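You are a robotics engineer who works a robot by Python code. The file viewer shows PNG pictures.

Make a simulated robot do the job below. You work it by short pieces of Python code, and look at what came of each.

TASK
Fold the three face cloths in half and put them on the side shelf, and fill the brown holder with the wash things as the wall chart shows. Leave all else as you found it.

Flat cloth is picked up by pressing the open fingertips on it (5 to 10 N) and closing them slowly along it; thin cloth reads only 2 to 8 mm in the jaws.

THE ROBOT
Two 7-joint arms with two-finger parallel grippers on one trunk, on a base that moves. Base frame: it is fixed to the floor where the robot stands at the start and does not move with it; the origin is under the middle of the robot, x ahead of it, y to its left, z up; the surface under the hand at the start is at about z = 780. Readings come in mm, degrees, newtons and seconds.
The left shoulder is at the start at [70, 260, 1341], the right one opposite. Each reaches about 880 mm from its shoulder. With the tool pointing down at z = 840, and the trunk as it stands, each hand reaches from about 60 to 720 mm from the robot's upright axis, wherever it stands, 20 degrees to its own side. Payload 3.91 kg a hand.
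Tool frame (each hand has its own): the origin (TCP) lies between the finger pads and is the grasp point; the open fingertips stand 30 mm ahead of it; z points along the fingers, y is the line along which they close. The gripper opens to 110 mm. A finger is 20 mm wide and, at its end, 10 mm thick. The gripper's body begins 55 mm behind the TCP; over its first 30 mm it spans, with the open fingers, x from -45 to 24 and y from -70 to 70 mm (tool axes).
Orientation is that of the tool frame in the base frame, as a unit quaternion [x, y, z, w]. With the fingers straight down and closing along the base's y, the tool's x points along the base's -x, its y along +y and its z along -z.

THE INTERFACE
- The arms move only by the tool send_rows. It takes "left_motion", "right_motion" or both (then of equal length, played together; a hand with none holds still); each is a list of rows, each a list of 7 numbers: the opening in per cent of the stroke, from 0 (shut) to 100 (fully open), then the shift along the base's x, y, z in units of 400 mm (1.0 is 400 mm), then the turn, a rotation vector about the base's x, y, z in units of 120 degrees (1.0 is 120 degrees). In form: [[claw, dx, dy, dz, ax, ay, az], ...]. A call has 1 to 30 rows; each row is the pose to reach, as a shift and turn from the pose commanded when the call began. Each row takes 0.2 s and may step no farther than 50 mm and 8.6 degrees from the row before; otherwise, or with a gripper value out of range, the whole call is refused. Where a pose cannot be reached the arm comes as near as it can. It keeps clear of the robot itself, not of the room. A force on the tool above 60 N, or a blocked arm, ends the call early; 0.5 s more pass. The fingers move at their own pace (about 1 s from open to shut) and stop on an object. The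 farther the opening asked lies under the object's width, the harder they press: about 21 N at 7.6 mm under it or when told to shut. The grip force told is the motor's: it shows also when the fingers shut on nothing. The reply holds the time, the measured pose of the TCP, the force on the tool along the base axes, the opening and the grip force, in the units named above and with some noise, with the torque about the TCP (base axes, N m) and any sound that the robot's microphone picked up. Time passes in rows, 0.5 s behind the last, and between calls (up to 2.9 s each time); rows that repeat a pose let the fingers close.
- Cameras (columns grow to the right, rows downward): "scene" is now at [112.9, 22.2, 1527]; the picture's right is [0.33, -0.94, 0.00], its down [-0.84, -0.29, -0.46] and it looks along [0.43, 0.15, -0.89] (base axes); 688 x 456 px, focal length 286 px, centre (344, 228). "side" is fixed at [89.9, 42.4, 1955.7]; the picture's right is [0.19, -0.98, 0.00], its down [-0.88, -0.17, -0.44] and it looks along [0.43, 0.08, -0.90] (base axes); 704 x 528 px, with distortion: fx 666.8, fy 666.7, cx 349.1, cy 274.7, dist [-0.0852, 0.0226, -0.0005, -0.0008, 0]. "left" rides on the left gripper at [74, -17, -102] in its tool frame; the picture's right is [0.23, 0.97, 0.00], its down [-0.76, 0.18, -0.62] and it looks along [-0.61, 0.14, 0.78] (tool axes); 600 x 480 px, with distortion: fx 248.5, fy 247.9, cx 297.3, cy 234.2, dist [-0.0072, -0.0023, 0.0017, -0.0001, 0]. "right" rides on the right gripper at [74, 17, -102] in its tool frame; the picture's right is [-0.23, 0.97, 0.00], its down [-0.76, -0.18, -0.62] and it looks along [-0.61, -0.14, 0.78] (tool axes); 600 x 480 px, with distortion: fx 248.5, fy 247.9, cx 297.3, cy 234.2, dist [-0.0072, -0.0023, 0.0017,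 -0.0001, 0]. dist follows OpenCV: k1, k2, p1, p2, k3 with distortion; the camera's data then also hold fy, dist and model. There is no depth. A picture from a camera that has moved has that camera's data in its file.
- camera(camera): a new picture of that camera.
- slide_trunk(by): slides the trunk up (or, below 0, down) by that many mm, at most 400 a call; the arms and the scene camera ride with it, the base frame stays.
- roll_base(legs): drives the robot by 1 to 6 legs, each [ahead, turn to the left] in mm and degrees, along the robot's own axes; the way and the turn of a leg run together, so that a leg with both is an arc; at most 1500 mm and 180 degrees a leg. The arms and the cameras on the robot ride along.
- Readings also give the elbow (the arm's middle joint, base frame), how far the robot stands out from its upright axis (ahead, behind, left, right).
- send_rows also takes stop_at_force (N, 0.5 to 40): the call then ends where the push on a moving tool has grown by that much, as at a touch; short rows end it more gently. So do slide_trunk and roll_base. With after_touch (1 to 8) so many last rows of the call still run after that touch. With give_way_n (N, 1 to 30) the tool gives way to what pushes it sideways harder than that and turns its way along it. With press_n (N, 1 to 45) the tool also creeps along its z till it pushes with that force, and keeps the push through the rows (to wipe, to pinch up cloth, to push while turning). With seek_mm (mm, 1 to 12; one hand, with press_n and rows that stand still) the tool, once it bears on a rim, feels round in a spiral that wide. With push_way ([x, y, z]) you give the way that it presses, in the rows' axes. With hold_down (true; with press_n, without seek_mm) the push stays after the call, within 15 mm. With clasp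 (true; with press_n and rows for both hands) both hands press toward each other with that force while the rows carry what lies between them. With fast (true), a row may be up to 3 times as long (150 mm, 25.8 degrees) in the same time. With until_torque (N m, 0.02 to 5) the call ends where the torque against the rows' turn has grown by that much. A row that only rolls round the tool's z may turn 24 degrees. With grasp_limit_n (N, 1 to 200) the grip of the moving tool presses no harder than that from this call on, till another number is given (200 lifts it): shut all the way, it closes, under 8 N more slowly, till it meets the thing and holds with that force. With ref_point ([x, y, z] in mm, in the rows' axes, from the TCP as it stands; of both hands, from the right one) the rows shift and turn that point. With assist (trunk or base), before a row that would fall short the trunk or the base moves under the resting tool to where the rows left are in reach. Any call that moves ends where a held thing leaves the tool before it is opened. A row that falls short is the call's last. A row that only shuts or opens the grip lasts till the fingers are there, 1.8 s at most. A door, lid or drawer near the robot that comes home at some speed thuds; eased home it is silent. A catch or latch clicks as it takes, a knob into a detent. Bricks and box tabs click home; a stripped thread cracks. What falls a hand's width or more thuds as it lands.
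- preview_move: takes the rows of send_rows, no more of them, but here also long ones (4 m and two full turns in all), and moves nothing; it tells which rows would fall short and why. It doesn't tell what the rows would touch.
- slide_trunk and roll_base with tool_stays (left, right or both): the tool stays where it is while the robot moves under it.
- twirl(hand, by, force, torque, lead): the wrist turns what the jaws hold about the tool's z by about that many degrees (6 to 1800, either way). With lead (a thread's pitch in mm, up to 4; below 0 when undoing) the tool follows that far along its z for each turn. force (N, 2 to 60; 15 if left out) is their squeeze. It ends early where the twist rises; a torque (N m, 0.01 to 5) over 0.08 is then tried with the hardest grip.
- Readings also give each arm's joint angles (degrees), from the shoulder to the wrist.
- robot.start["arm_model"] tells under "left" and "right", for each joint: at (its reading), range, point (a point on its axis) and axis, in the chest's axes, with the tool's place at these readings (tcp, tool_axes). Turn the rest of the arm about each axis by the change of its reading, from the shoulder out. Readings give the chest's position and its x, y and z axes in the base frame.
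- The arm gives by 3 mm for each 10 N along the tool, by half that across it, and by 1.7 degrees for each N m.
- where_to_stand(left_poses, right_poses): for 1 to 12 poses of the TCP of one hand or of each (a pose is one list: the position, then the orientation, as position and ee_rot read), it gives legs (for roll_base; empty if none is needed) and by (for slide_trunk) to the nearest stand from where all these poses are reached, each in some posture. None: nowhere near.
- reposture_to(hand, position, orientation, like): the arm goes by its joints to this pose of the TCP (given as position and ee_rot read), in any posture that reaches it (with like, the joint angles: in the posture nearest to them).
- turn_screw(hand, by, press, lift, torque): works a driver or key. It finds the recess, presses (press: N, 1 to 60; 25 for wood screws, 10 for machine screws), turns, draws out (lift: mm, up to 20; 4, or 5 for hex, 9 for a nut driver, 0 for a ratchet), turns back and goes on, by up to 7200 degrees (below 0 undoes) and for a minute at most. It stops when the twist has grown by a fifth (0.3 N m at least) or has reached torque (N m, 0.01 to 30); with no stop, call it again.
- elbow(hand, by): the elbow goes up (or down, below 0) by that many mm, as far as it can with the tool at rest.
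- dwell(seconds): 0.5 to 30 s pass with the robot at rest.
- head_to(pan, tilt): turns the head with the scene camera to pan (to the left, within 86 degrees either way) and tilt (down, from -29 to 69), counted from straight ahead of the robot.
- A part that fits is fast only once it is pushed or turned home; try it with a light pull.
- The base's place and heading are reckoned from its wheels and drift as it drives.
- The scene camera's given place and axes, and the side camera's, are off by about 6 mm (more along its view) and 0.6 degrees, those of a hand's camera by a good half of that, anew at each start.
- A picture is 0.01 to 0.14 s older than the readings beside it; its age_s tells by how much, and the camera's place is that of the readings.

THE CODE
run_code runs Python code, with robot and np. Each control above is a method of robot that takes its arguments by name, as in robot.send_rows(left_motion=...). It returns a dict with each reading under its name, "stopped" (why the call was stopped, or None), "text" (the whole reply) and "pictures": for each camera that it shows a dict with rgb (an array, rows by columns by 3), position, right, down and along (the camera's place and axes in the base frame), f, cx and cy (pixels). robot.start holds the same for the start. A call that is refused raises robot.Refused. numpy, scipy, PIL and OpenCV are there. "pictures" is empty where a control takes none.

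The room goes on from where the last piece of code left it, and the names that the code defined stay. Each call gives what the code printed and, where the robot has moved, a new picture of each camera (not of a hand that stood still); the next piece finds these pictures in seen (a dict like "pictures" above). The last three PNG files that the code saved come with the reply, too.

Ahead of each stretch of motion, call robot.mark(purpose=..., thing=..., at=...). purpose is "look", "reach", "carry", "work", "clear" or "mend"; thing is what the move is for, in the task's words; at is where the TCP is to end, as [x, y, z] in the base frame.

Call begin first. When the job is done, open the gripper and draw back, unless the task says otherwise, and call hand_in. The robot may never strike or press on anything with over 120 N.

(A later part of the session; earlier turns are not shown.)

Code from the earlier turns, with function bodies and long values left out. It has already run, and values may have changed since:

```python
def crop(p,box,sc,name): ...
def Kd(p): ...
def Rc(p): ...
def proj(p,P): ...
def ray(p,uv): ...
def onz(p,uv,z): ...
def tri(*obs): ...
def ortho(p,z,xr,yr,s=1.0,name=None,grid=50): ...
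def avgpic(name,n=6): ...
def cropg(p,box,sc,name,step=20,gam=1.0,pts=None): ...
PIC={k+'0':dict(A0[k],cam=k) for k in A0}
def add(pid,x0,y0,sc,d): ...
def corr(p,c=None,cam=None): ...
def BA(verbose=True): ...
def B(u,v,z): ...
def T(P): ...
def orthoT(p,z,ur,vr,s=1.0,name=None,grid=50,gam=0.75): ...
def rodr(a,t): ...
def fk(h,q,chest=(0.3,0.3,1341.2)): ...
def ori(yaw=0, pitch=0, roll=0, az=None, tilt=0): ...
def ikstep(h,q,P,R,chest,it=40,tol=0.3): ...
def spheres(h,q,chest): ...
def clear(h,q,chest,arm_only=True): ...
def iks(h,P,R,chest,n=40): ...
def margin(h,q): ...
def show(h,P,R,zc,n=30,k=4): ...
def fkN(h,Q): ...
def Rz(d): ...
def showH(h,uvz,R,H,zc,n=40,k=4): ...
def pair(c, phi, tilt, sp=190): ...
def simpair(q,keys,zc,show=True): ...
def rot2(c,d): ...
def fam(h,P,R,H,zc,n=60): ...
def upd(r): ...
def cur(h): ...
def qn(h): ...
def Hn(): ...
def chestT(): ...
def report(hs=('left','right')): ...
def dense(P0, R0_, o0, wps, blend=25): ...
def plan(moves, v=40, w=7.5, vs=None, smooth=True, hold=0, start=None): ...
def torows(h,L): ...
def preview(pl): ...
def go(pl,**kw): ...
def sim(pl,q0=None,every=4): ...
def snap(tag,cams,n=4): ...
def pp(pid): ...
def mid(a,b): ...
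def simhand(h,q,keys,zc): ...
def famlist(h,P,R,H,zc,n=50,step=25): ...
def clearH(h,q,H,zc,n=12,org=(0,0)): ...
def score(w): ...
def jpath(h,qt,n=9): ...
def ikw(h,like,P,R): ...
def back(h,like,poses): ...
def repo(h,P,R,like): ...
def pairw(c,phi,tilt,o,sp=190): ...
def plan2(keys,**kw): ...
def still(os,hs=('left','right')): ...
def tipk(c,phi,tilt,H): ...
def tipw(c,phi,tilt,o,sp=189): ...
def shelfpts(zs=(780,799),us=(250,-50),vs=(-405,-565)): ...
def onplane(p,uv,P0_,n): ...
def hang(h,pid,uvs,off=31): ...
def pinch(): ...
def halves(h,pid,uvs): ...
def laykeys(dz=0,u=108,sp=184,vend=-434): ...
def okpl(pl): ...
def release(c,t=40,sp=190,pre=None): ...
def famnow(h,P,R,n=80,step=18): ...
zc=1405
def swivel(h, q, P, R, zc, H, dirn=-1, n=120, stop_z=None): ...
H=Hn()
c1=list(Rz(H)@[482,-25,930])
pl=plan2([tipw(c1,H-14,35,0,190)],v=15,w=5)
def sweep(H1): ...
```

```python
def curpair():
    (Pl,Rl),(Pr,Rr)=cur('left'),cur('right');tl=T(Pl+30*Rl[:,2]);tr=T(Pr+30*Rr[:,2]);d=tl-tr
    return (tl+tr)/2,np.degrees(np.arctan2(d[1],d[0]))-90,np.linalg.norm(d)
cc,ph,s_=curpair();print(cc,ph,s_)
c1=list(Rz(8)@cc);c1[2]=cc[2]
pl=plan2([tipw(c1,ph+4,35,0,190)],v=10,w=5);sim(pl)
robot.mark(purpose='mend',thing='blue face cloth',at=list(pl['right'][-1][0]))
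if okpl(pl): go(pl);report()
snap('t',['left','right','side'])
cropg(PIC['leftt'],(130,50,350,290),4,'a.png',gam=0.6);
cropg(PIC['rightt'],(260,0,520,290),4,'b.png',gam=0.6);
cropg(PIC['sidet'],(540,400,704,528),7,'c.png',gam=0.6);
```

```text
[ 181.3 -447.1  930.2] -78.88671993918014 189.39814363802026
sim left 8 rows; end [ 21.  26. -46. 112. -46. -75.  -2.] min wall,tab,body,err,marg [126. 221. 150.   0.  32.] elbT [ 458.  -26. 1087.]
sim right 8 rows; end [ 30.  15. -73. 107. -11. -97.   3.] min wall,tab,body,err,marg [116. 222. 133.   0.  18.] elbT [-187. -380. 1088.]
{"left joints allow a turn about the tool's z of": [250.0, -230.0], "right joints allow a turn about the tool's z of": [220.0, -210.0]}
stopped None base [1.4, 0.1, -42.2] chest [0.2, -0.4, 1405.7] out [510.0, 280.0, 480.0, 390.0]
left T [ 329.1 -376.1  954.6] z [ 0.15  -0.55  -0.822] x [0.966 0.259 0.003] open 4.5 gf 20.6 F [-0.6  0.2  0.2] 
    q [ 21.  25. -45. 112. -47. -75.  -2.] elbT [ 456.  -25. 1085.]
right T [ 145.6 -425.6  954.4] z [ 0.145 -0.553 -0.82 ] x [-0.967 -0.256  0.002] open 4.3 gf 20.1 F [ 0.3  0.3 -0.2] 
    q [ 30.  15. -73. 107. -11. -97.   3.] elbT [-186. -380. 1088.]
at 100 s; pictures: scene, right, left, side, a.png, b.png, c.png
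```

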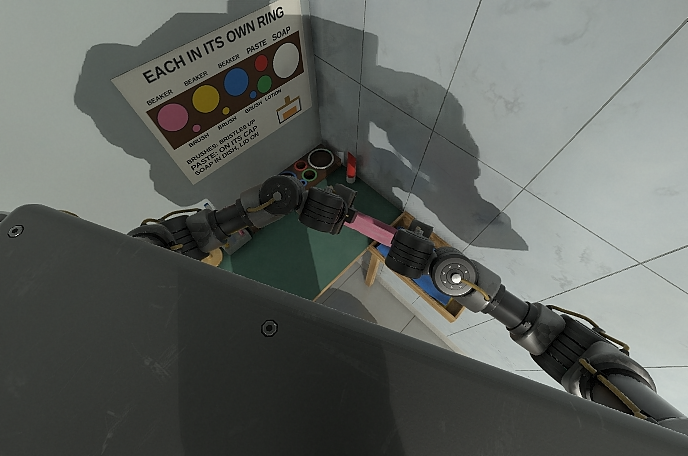

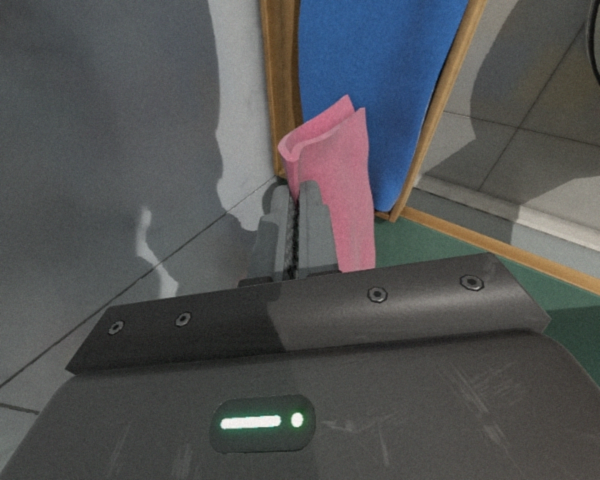

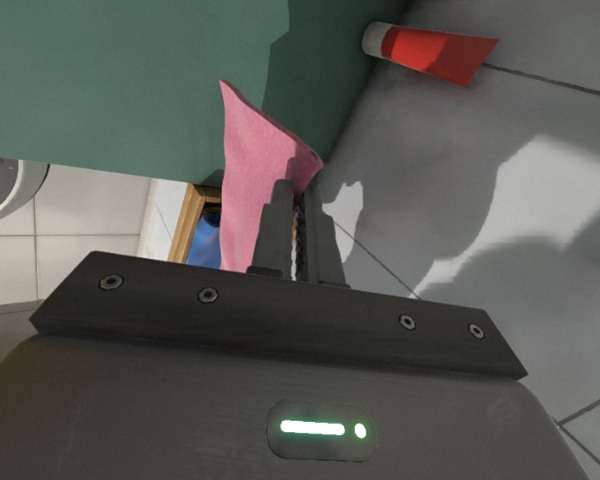

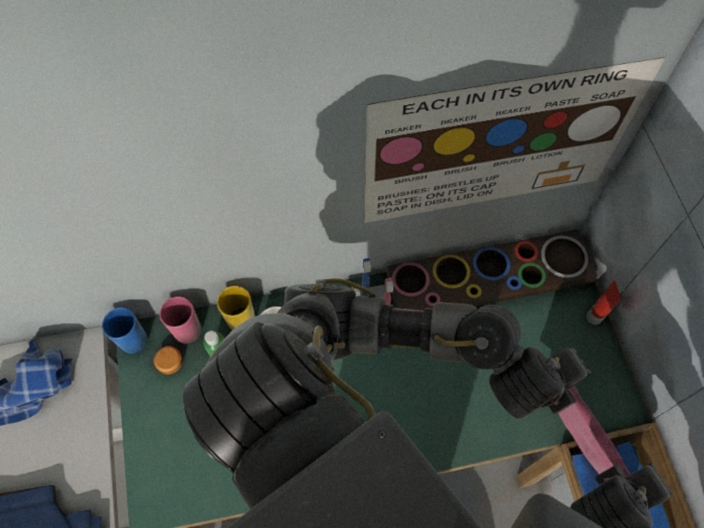

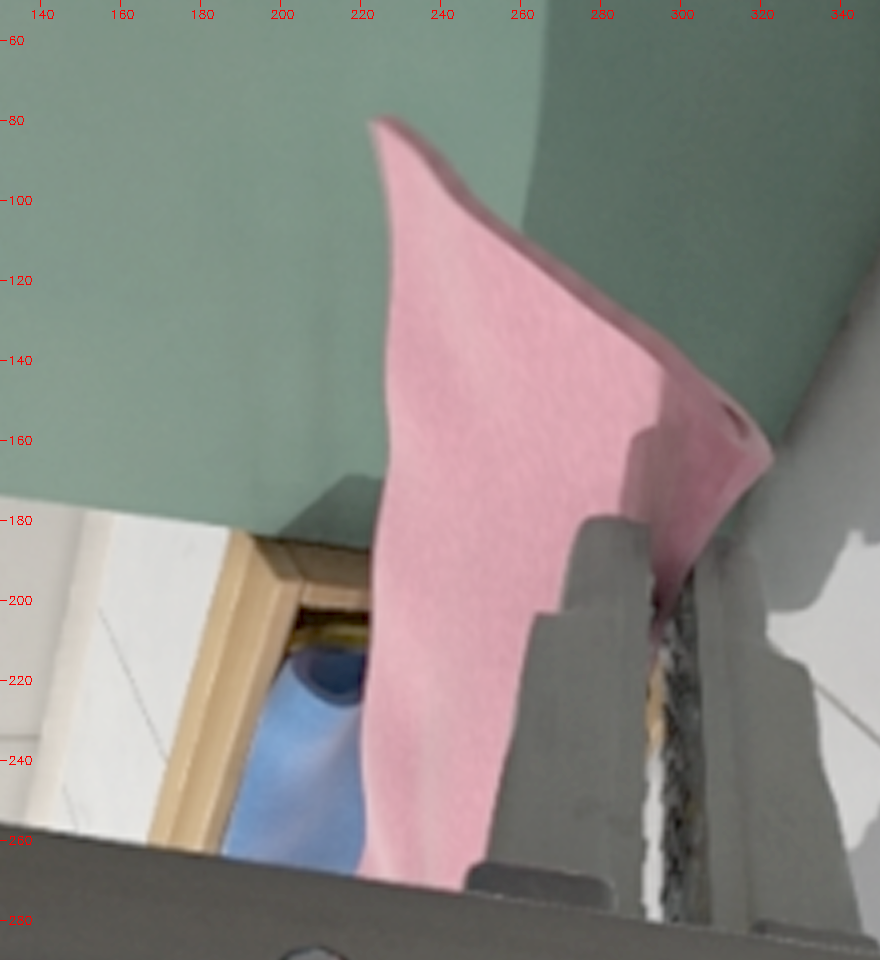

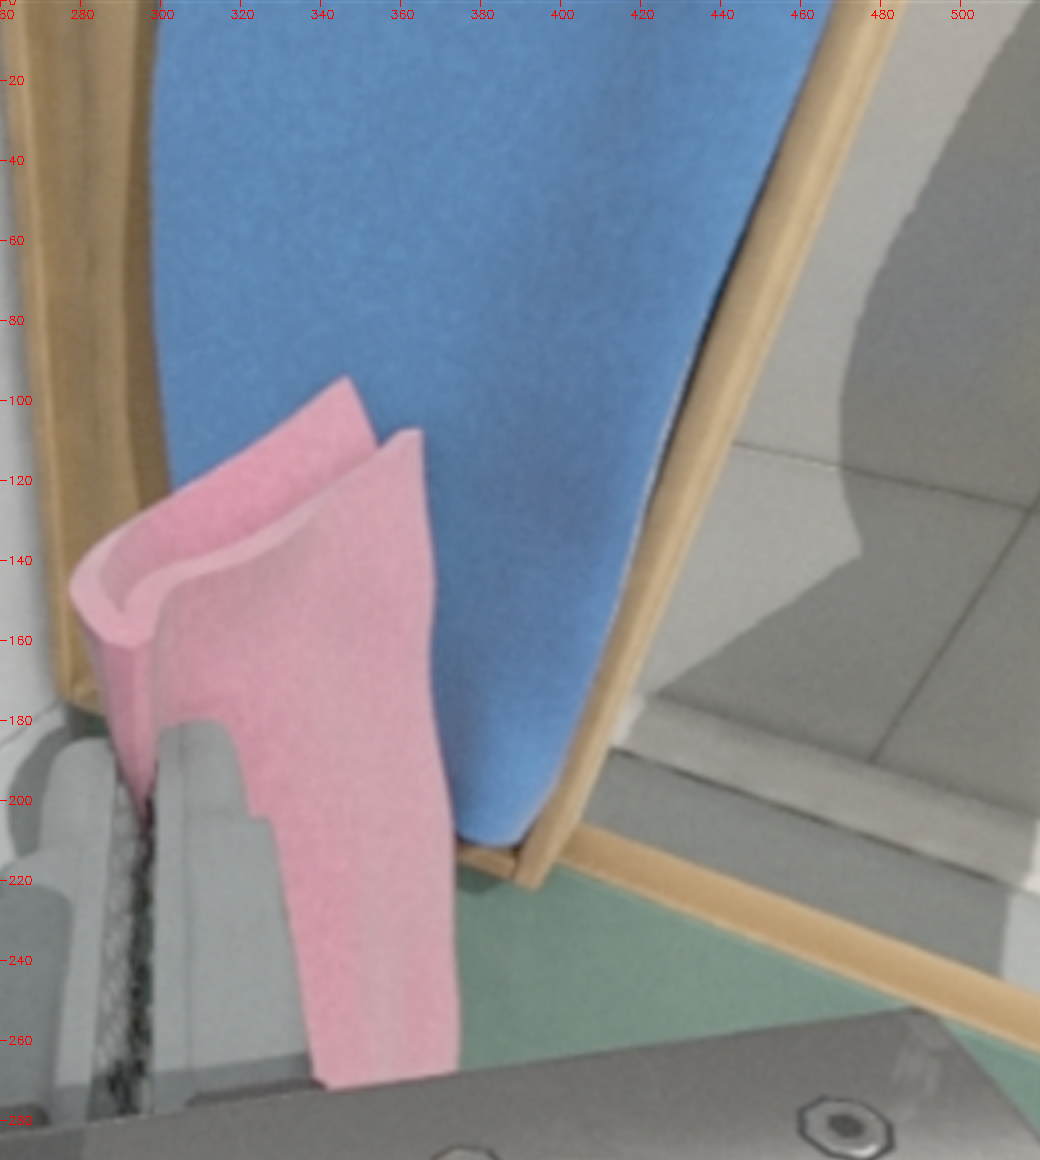

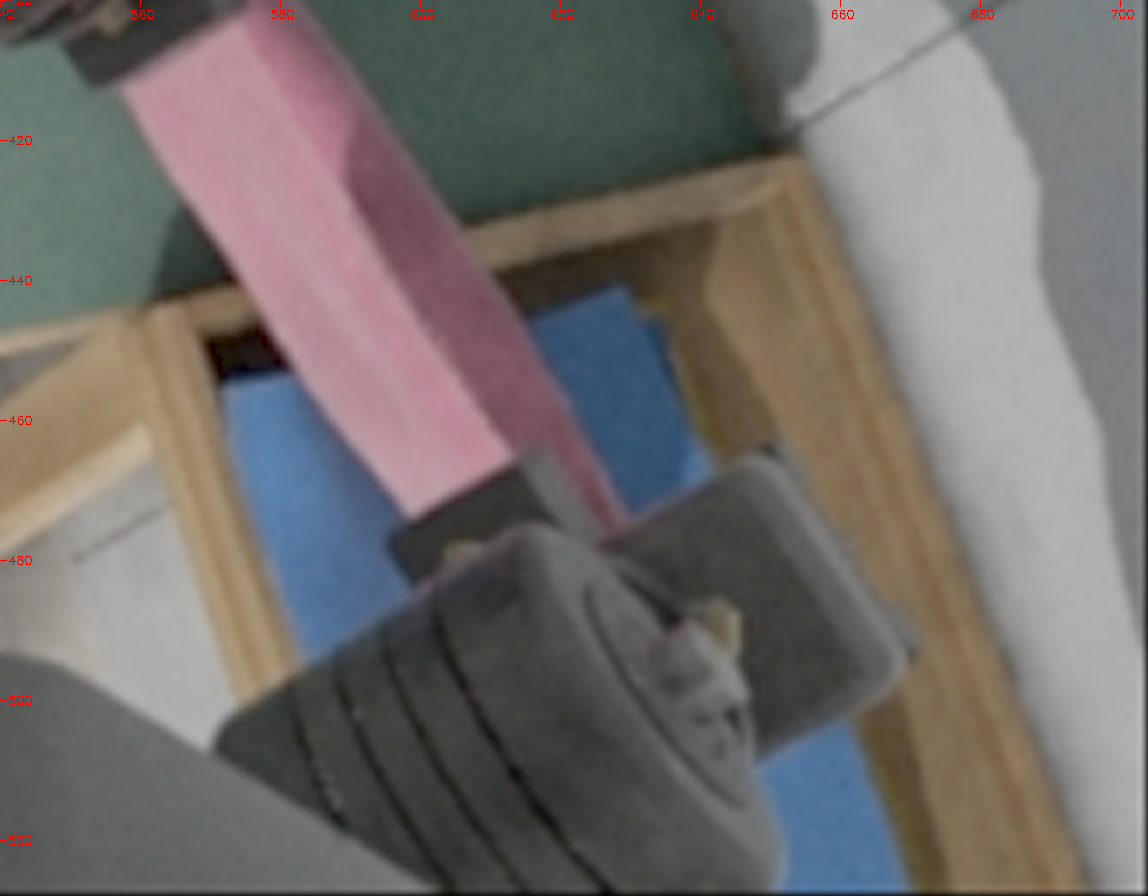

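```python
cc,ph,s_=curpair()
pl=plan2([tipw([cc[0],cc[1]-20,950],ph,35,0,190),tipw([205,-510,950],-86,35,0,190),tipw([104,-539,945],-90,35,0,190)],vs=[12,22,22],w=5);sim(pl)
robot.mark(purpose='carry',thing='pink face cloth',at=list(B(9,-408,849)))
if okpl(pl): go(pl);report()
K=[((104,-539,906),35),((104,-522,896),35),((104,-493,878),36),((104,-465,852),37),((104,-445,833),39),((104,-429,826),40)]
pl=plan2([tipw(list(c_),-90,t,0,190.5) for c_,t in K],vs=[12,12,14,14,12,8],w=5);sim(pl)
```

```text
sim left 13 rows; end [ 37.   5. -56.  85. -40. -67. -16.] min wall,tab,body,err,marg [ 90. 209. 116.   0.  25.] elbT [ 374. -172. 1115.]
sim right 13 rows; end [ 20.  29. -52. 115.  -6. -96.  -6.] min wall,tab,body,err,marg [ 91. 220. 132.   0.  16.] elbT [-297. -365. 1091.]
{"left joints allow a turn about the tool's z of": [240.0, -110.0], "right joints allow a turn about the tool's z of": [210.0, -190.0]}
stopped None base [1.4, 0.1, -42.2] chest [0.5, -0.0, 1405.7] out [580.0, 280.0, 340.0, 500.0]
left T [ 198.6 -521.6  970.1] z [ 0.002 -0.576 -0.818] x [ 1.     0.003 -0.   ] open 4.5 gf 21.3 F [-0.4  0.3  0.4] 
    q [ 37.   5. -56.  85. -39. -67. -16.] elbT [ 374. -173. 1115.]
right T [   9.6 -521.8  970.2] z [ 0.003 -0.578 -0.816] x [-1.    -0.009  0.003] open 4.3 gf 21.7 F [ 0.   0.3 -0.3] 
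    q [ 20.  29. -52. 115.  -7. -96.  -6.] elbT [-297. -366. 1091.]
sim left 16 rows; end [ 35.  17. -93.  90.   7. -56. -24.] min wall,tab,body,err,marg [ 91. 115. 117.   0.  28.] elbT [ 429. -107. 1100.]
sim right 16 rows; end [  40.   25. -109.  104.   -5.  -94.   42.] min wall,tab,body,err,marg [ 74. 114. 131.   0.  20.] elbT [-234. -431. 1128.]
at 103 s; pictures: scene, right, left, side
```

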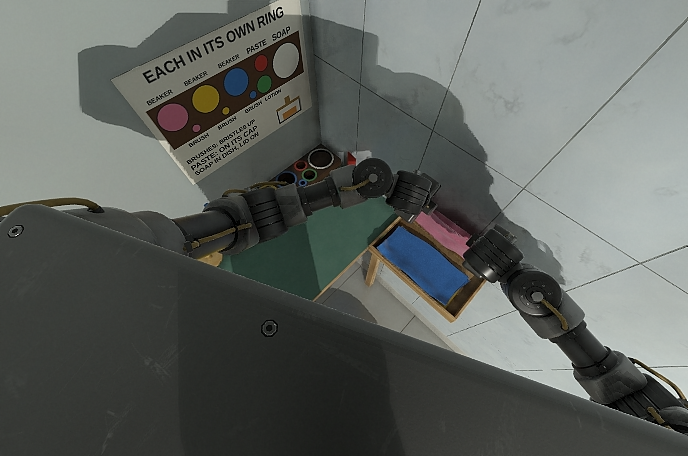

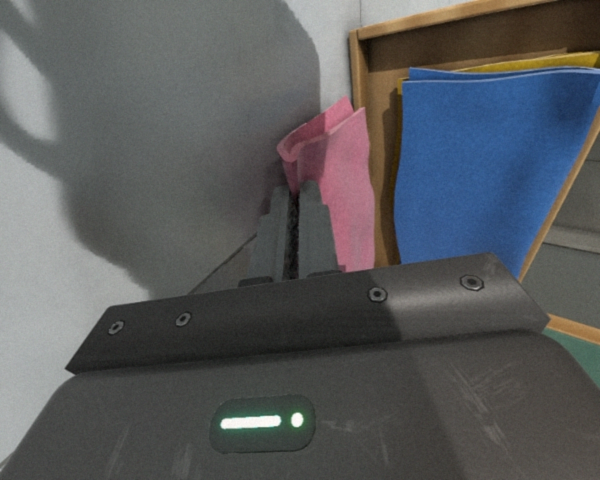

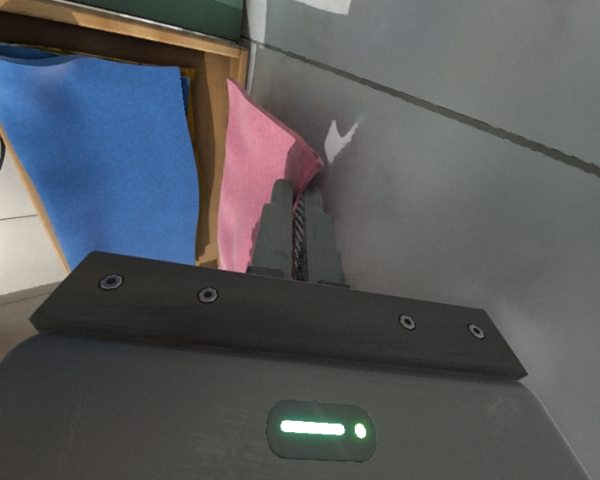

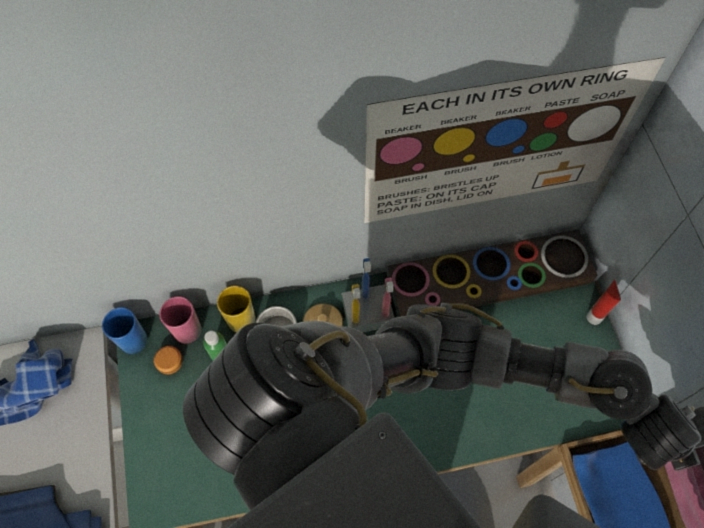

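```python
if okpl(pl): go(pl)
report()
snap('5',['right','left','scene'])
cropg(PIC['right5'],(180,90,380,270),5,'a.png',gam=0.55);
cropg(PIC['left5'],(230,90,430,270),5,'b.png',gam=0.5);
orthoT(corr(PIC['scene5']),800,(-100,300),(-620,-350),2.5,'c.png',gam=0.55);
```

```text
{"left joints allow a turn about the tool's z of": [220.0, -160.0], "right joints allow a turn about the tool's z of": [180.0, -260.0]}
stopped None base [1.4, 0.1, -42.2] chest [0.3, -0.2, 1405.7] out [480.0, 280.0, 410.0, 460.0]
left T [ 199.5 -409.6  848.7] z [-0.004 -0.644 -0.765] x [ 1.    -0.004 -0.002] open 4.5 gf 20.9 F [-1.3  0.1  0.4] 
    q [ 34.  18. -92.  90.   8. -56. -25.] elbT [ 430. -105. 1099.]
right T [   7.9 -409.8  848.9] z [ 0.001 -0.643 -0.766] x [-1.     0.004 -0.005] open 4.3 gf 20.2 F [ 1.1  0.5 -0.6] 
    q [  40.   25. -110.  104.   -4.  -94.   43.] elbT [-233. -431. 1129.]
at 108 s; pictures: scene, right, left, side, a.png, b.png, c.png
```

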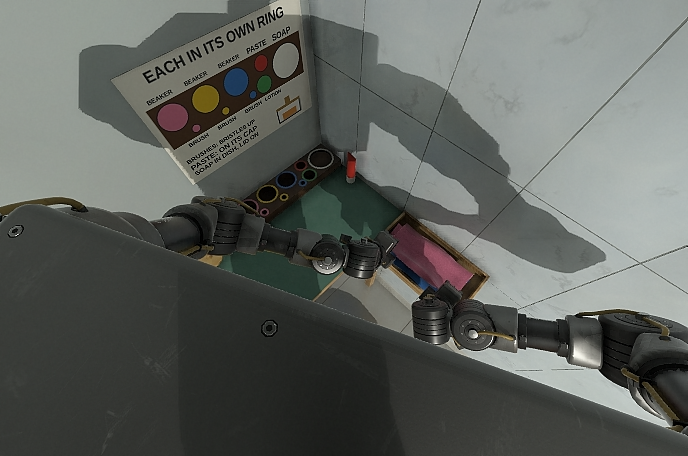

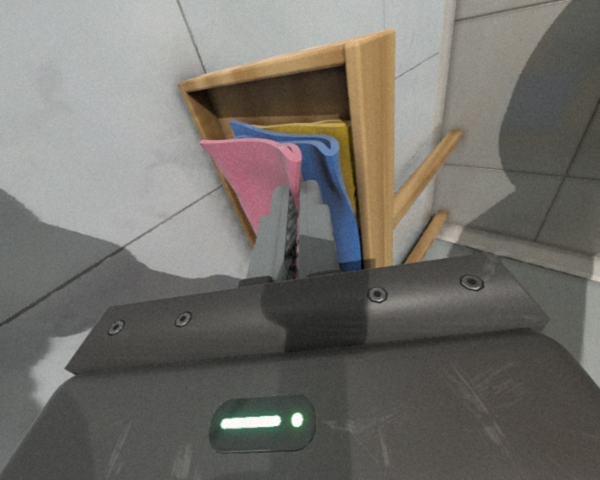

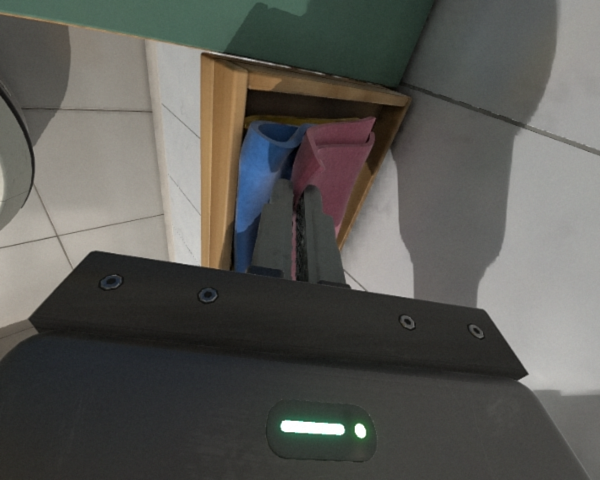

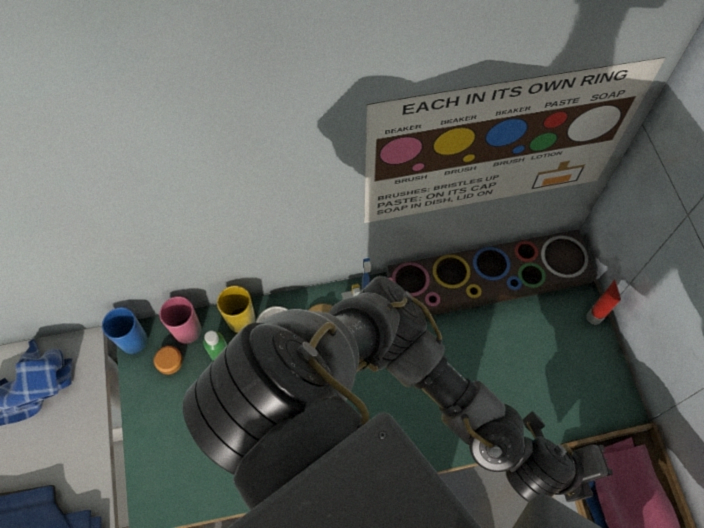

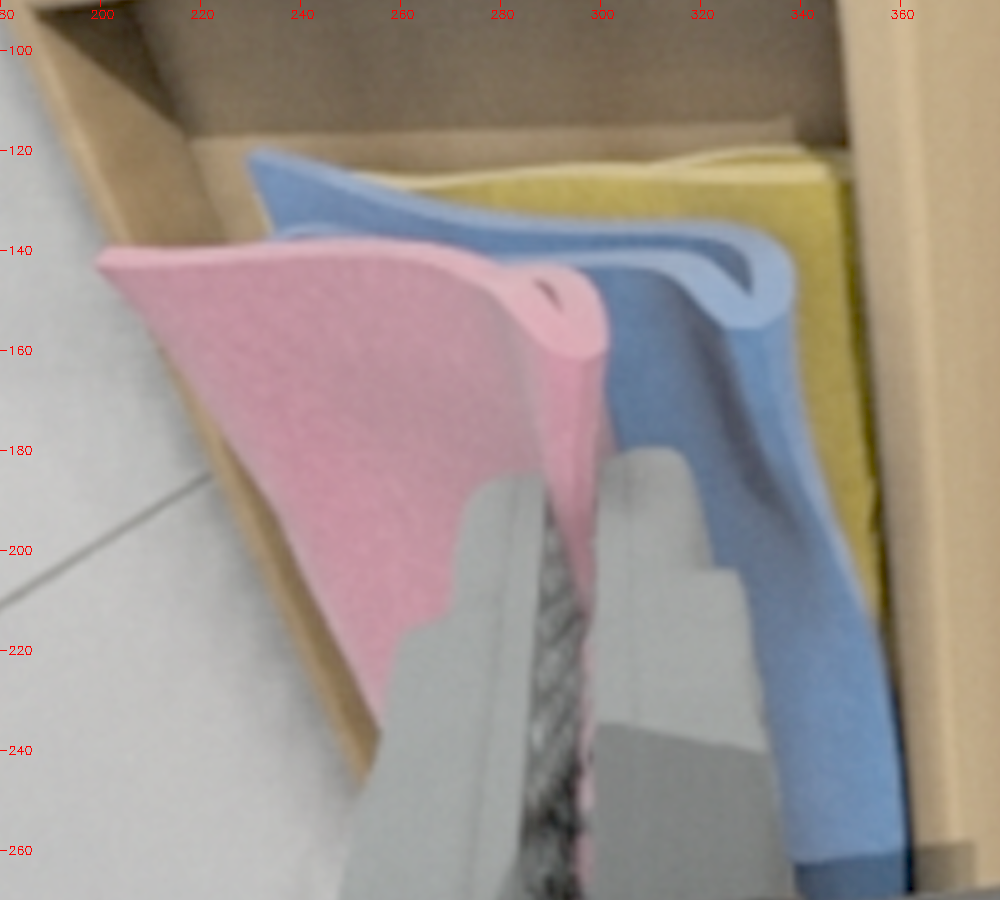

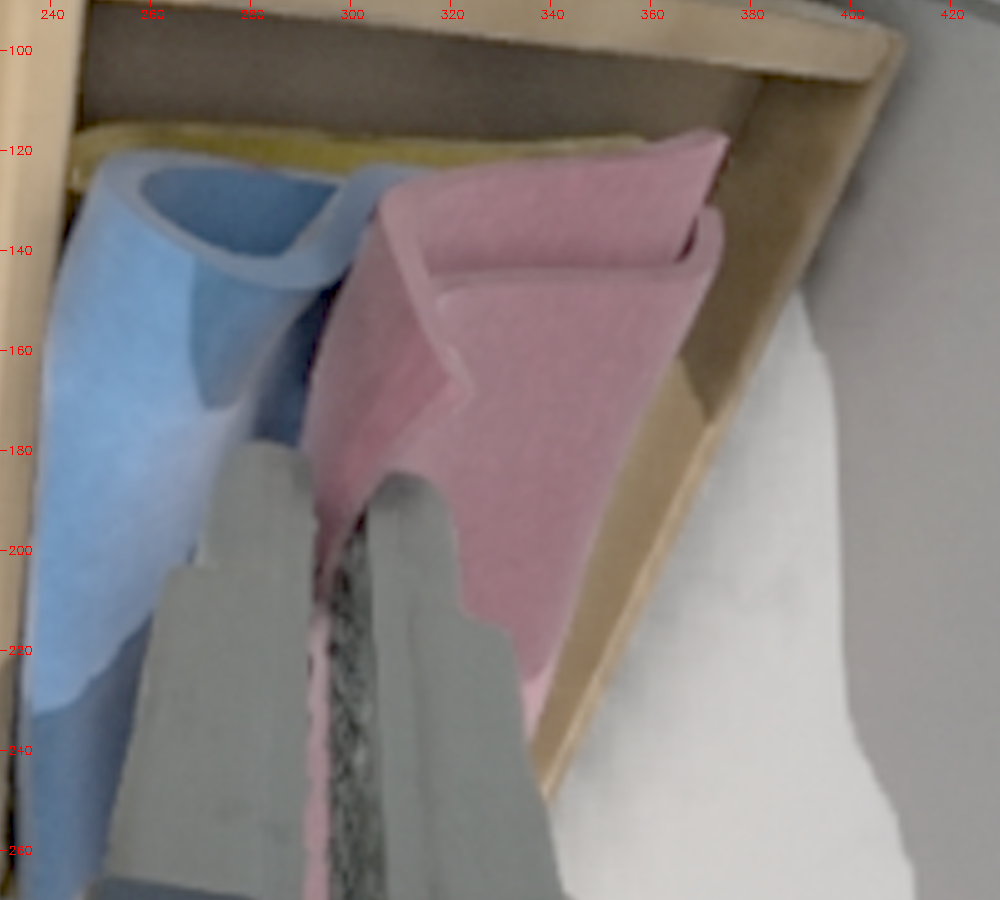

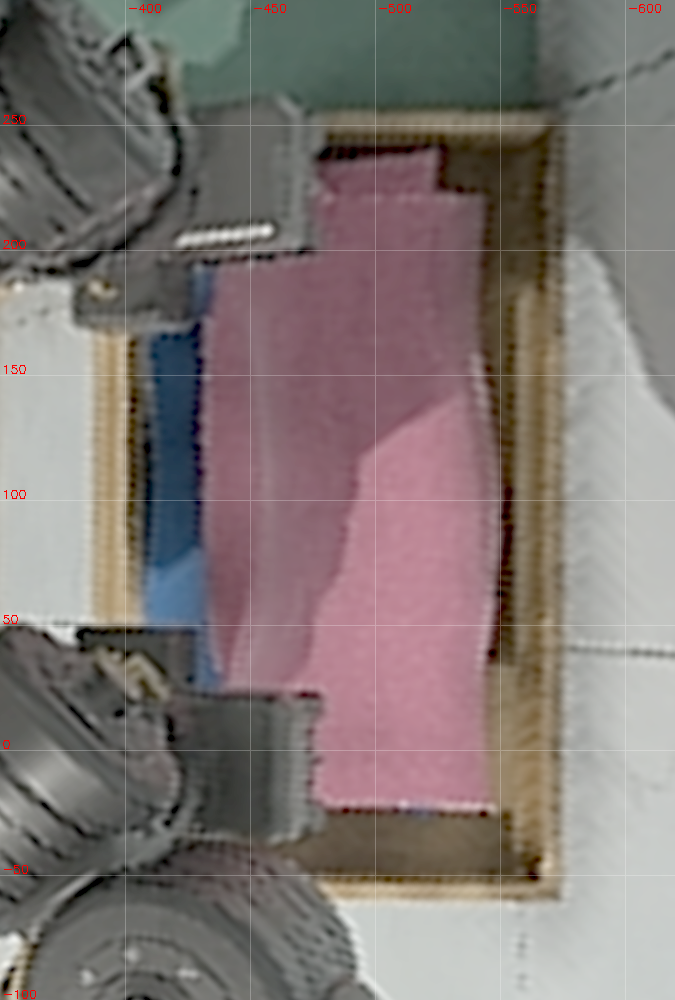

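```python
snap('5',['side','left','scene'],n=10)
cropg(PIC['side5'],(590,420,690,528),10,'a.png',gam=0.5,step=10);
cropg(PIC['left5'],(320,105,400,185),12,'b.png',gam=0.45,step=10);
cropg(PIC['scene5'],(380,205,500,305),10,'c.png',gam=0.5,step=10);
```

```text
at 108 s; pictures: a.png, b.png, c.png
```

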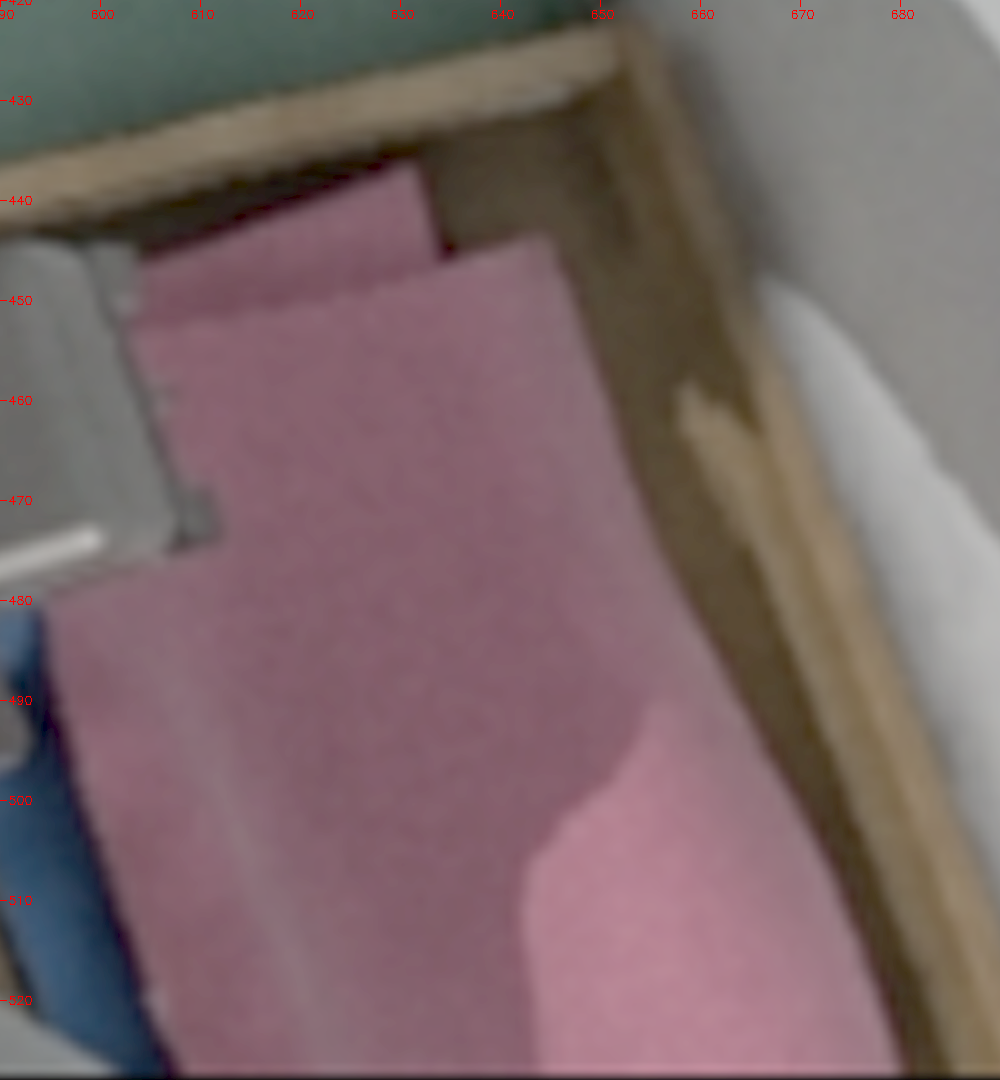

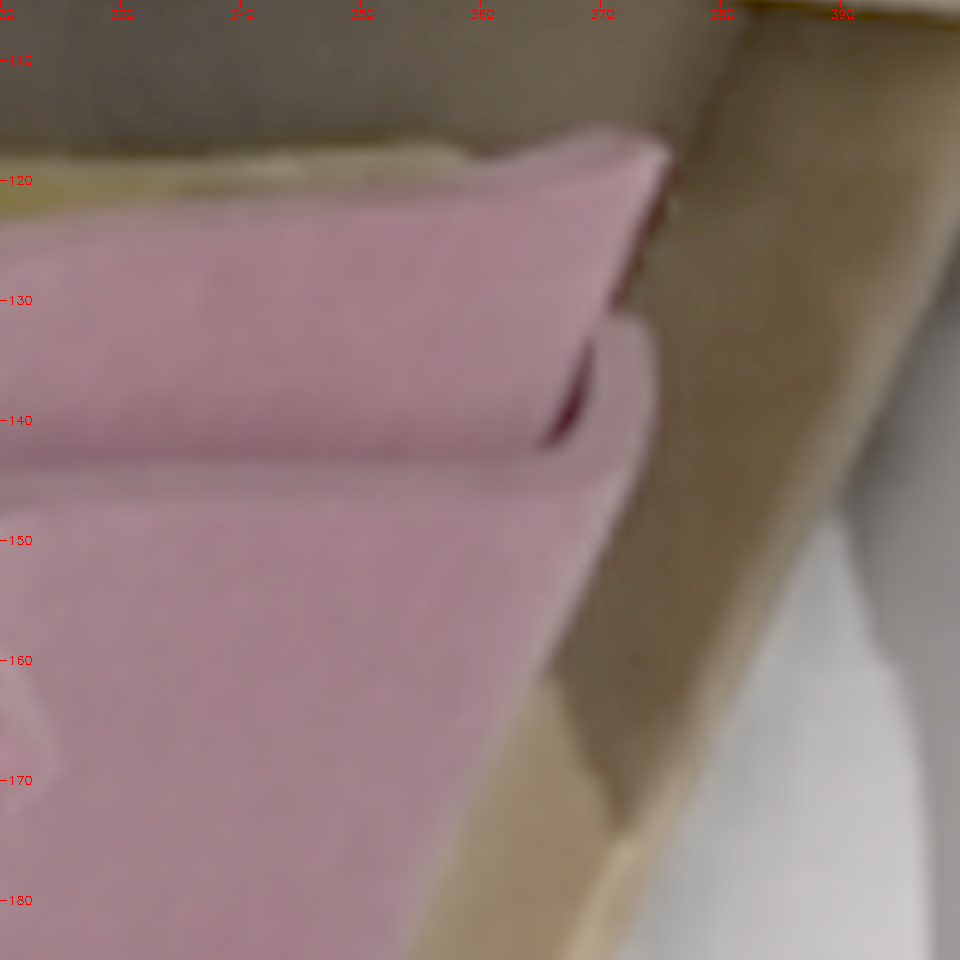

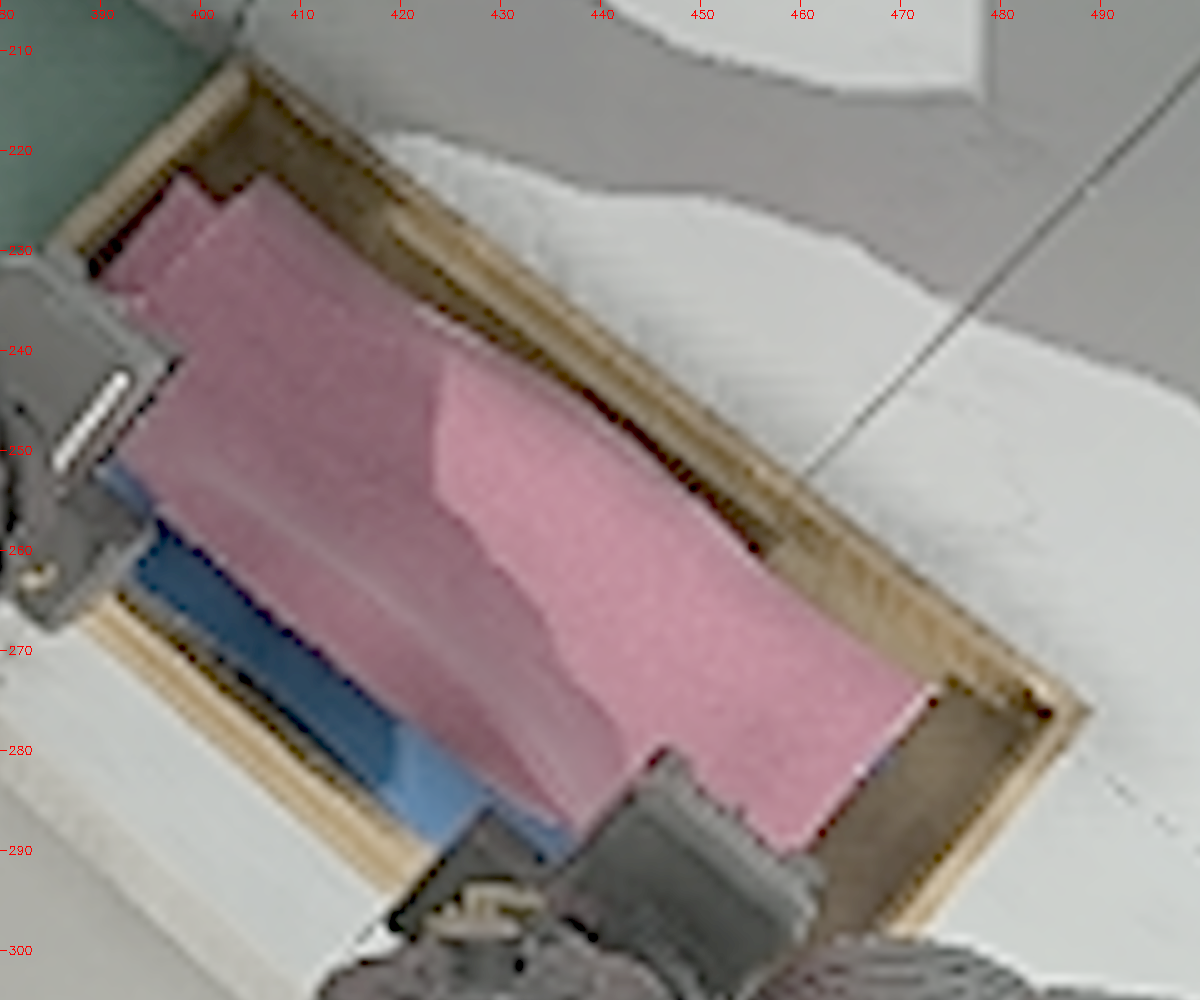

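```python
pl=release([104,-421,829],sp=191,pre=True);sim(pl)
robot.mark(purpose='clear',thing='pink face cloth',at=list(pl['right'][-1][0]))
if okpl(pl): go(pl)
report()
snap('5',['right','left','scene','side'])
cropg(PIC['right5'],(180,60,420,270),4,'a.png',gam=0.55);
cropg(PIC['left5'],(200,60,440,270),4,'b.png',gam=0.5);
orthoT(corr(PIC['scene5']),802,(-100,300),(-620,-350),3,'c.png',gam=0.55);
```

```text
sim left 11 rows; end [ 33.  21. -87. 102.   1. -66. -24.] min wall,tab,body,err,marg [147. 115. 144.   0.  41.] elbT [ 448.  -89. 1102.]
sim right 11 rows; end [  38.   27. -103.  114.   -3. -102.   36.] min wall,tab,body,err,marg [ 75. 115. 110.   0.  13.] elbT [-250. -423. 1123.]
{"left joints allow a turn about the tool's z of": [240.0, -160.0], "right joints allow a turn about the tool's z of": [160.0, -30.0]}
stopped None base [1.4, 0.1, -42.2] chest [0.4, -0.1, 1405.7] out [480.0, 280.0, 430.0, 480.0]
left T [ 199.1 -384.5  895.6] z [-0.001 -0.62  -0.785] x [ 1.     0.002 -0.003] open 40.5 gf 0.1 F [-0.5  0.2  0.3] 
    q [ 33.  21. -88. 102.   3. -66. -24.] elbT [ 448.  -90. 1102.]
right T [   8.1 -384.5  895.5] z [ 0.004 -0.616 -0.788] x [-1.    -0.003 -0.002] open 39.9 gf 0.0 F [ 0.4  0.3 -0.4] 
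    q [  38.   27. -104.  114.   -4. -102.   36.] elbT [-250. -424. 1124.]
at 111 s; pictures: scene, right, left, side, a.png, b.png, c.png
```

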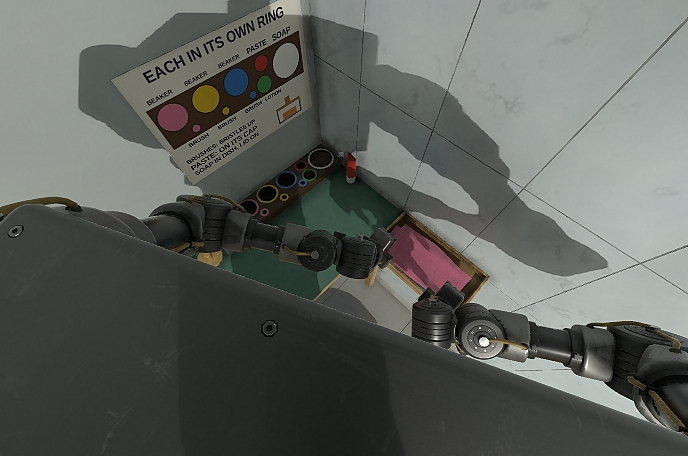

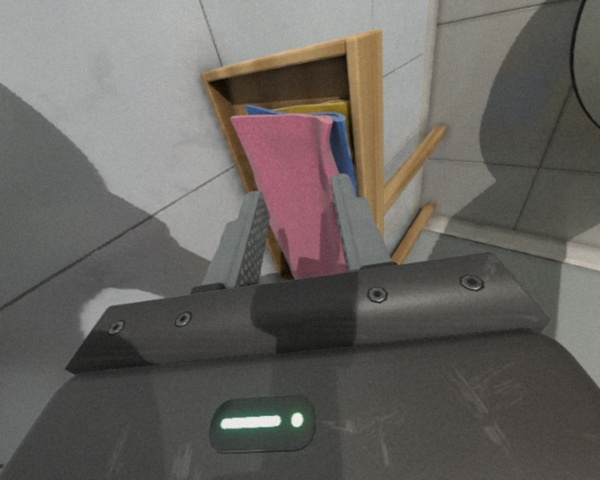

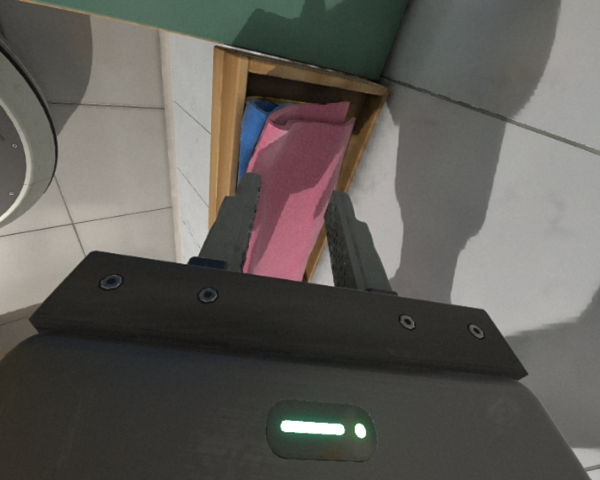

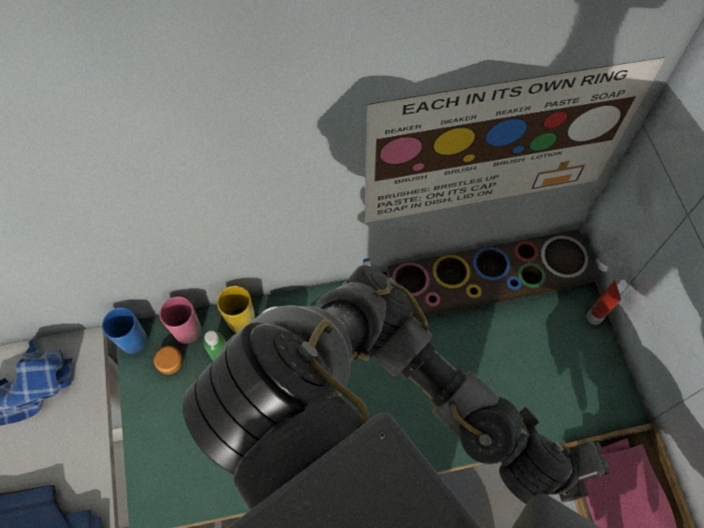

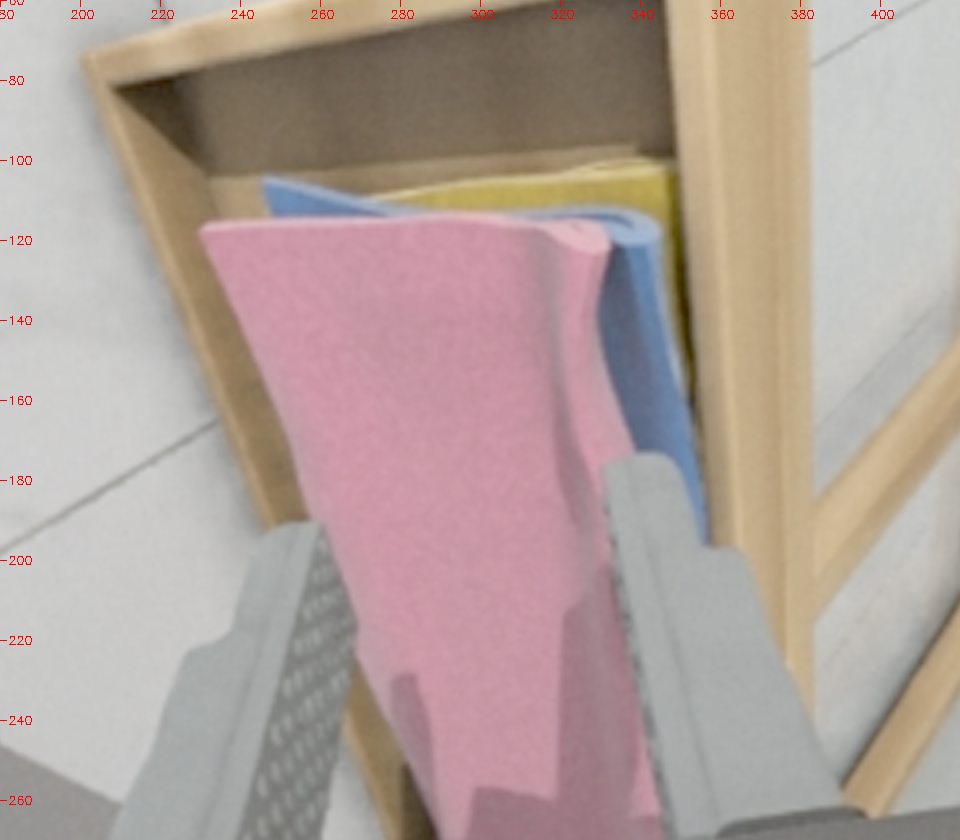

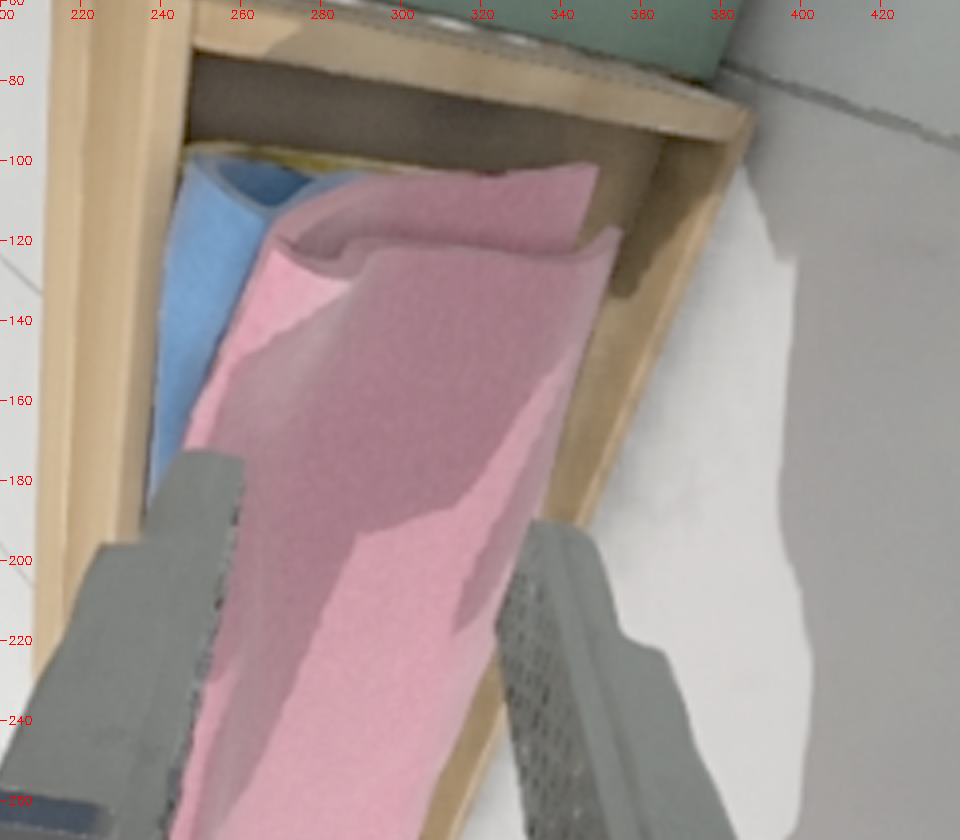

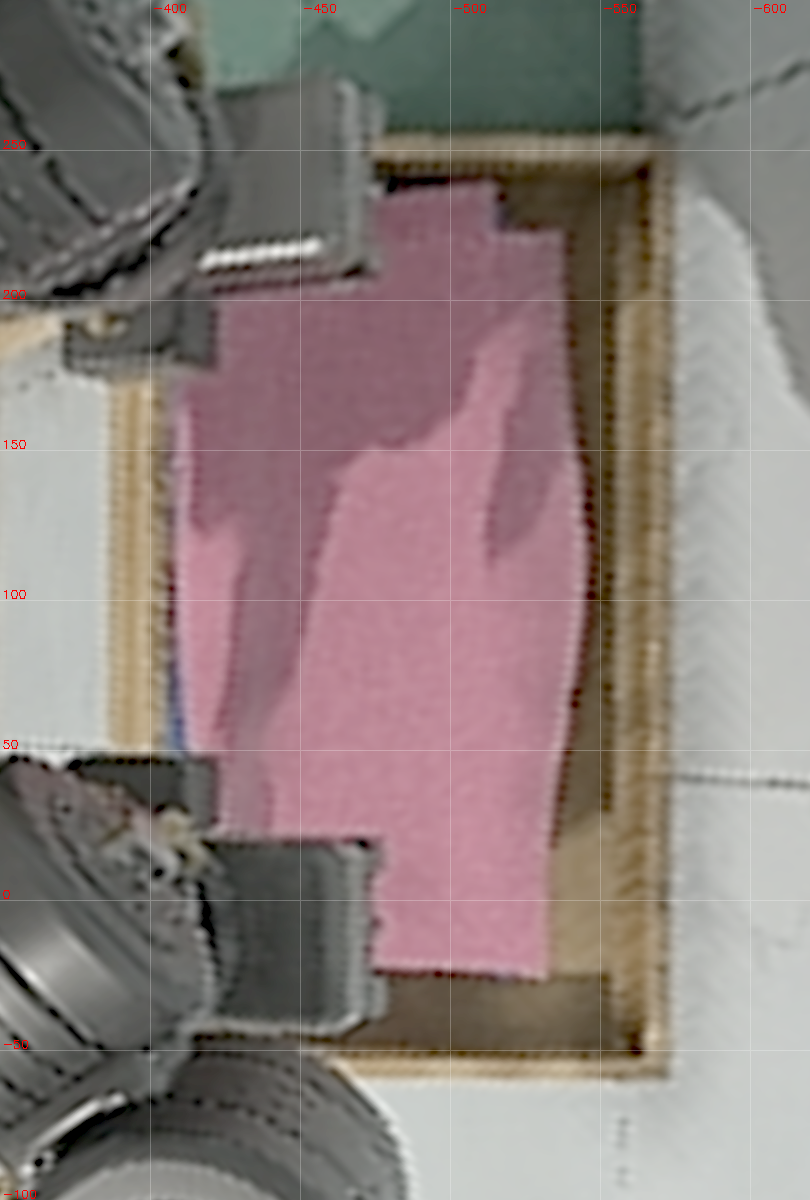

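```python
cropg(PIC['scene5'],(380,205,500,305),10,'a.png',gam=0.5,step=10);
cropg(PIC['side5'],(570,420,690,528),9,'b.png',gam=0.5,step=10);
sc=corr(PIC['scene5']);lf=corr(PIC['left5'])
for nm,uvT,uvL in (('lower',(239,-515),(200+598/4,60+164/4)),('upper',(223,-538),(200+620/4,60+230/4))):
    X,e=tri((sc,proj(sc,B(*uvT,802))[0]),(lf,uvL));print(nm,T(X),e)
```

```text
lower [ 238.5 -515.1  800.6] [0.3, 1.2]
upper [ 223.1 -541.2  794.1] [0.5, 1.8]
at 111 s; pictures: a.png, b.png
```

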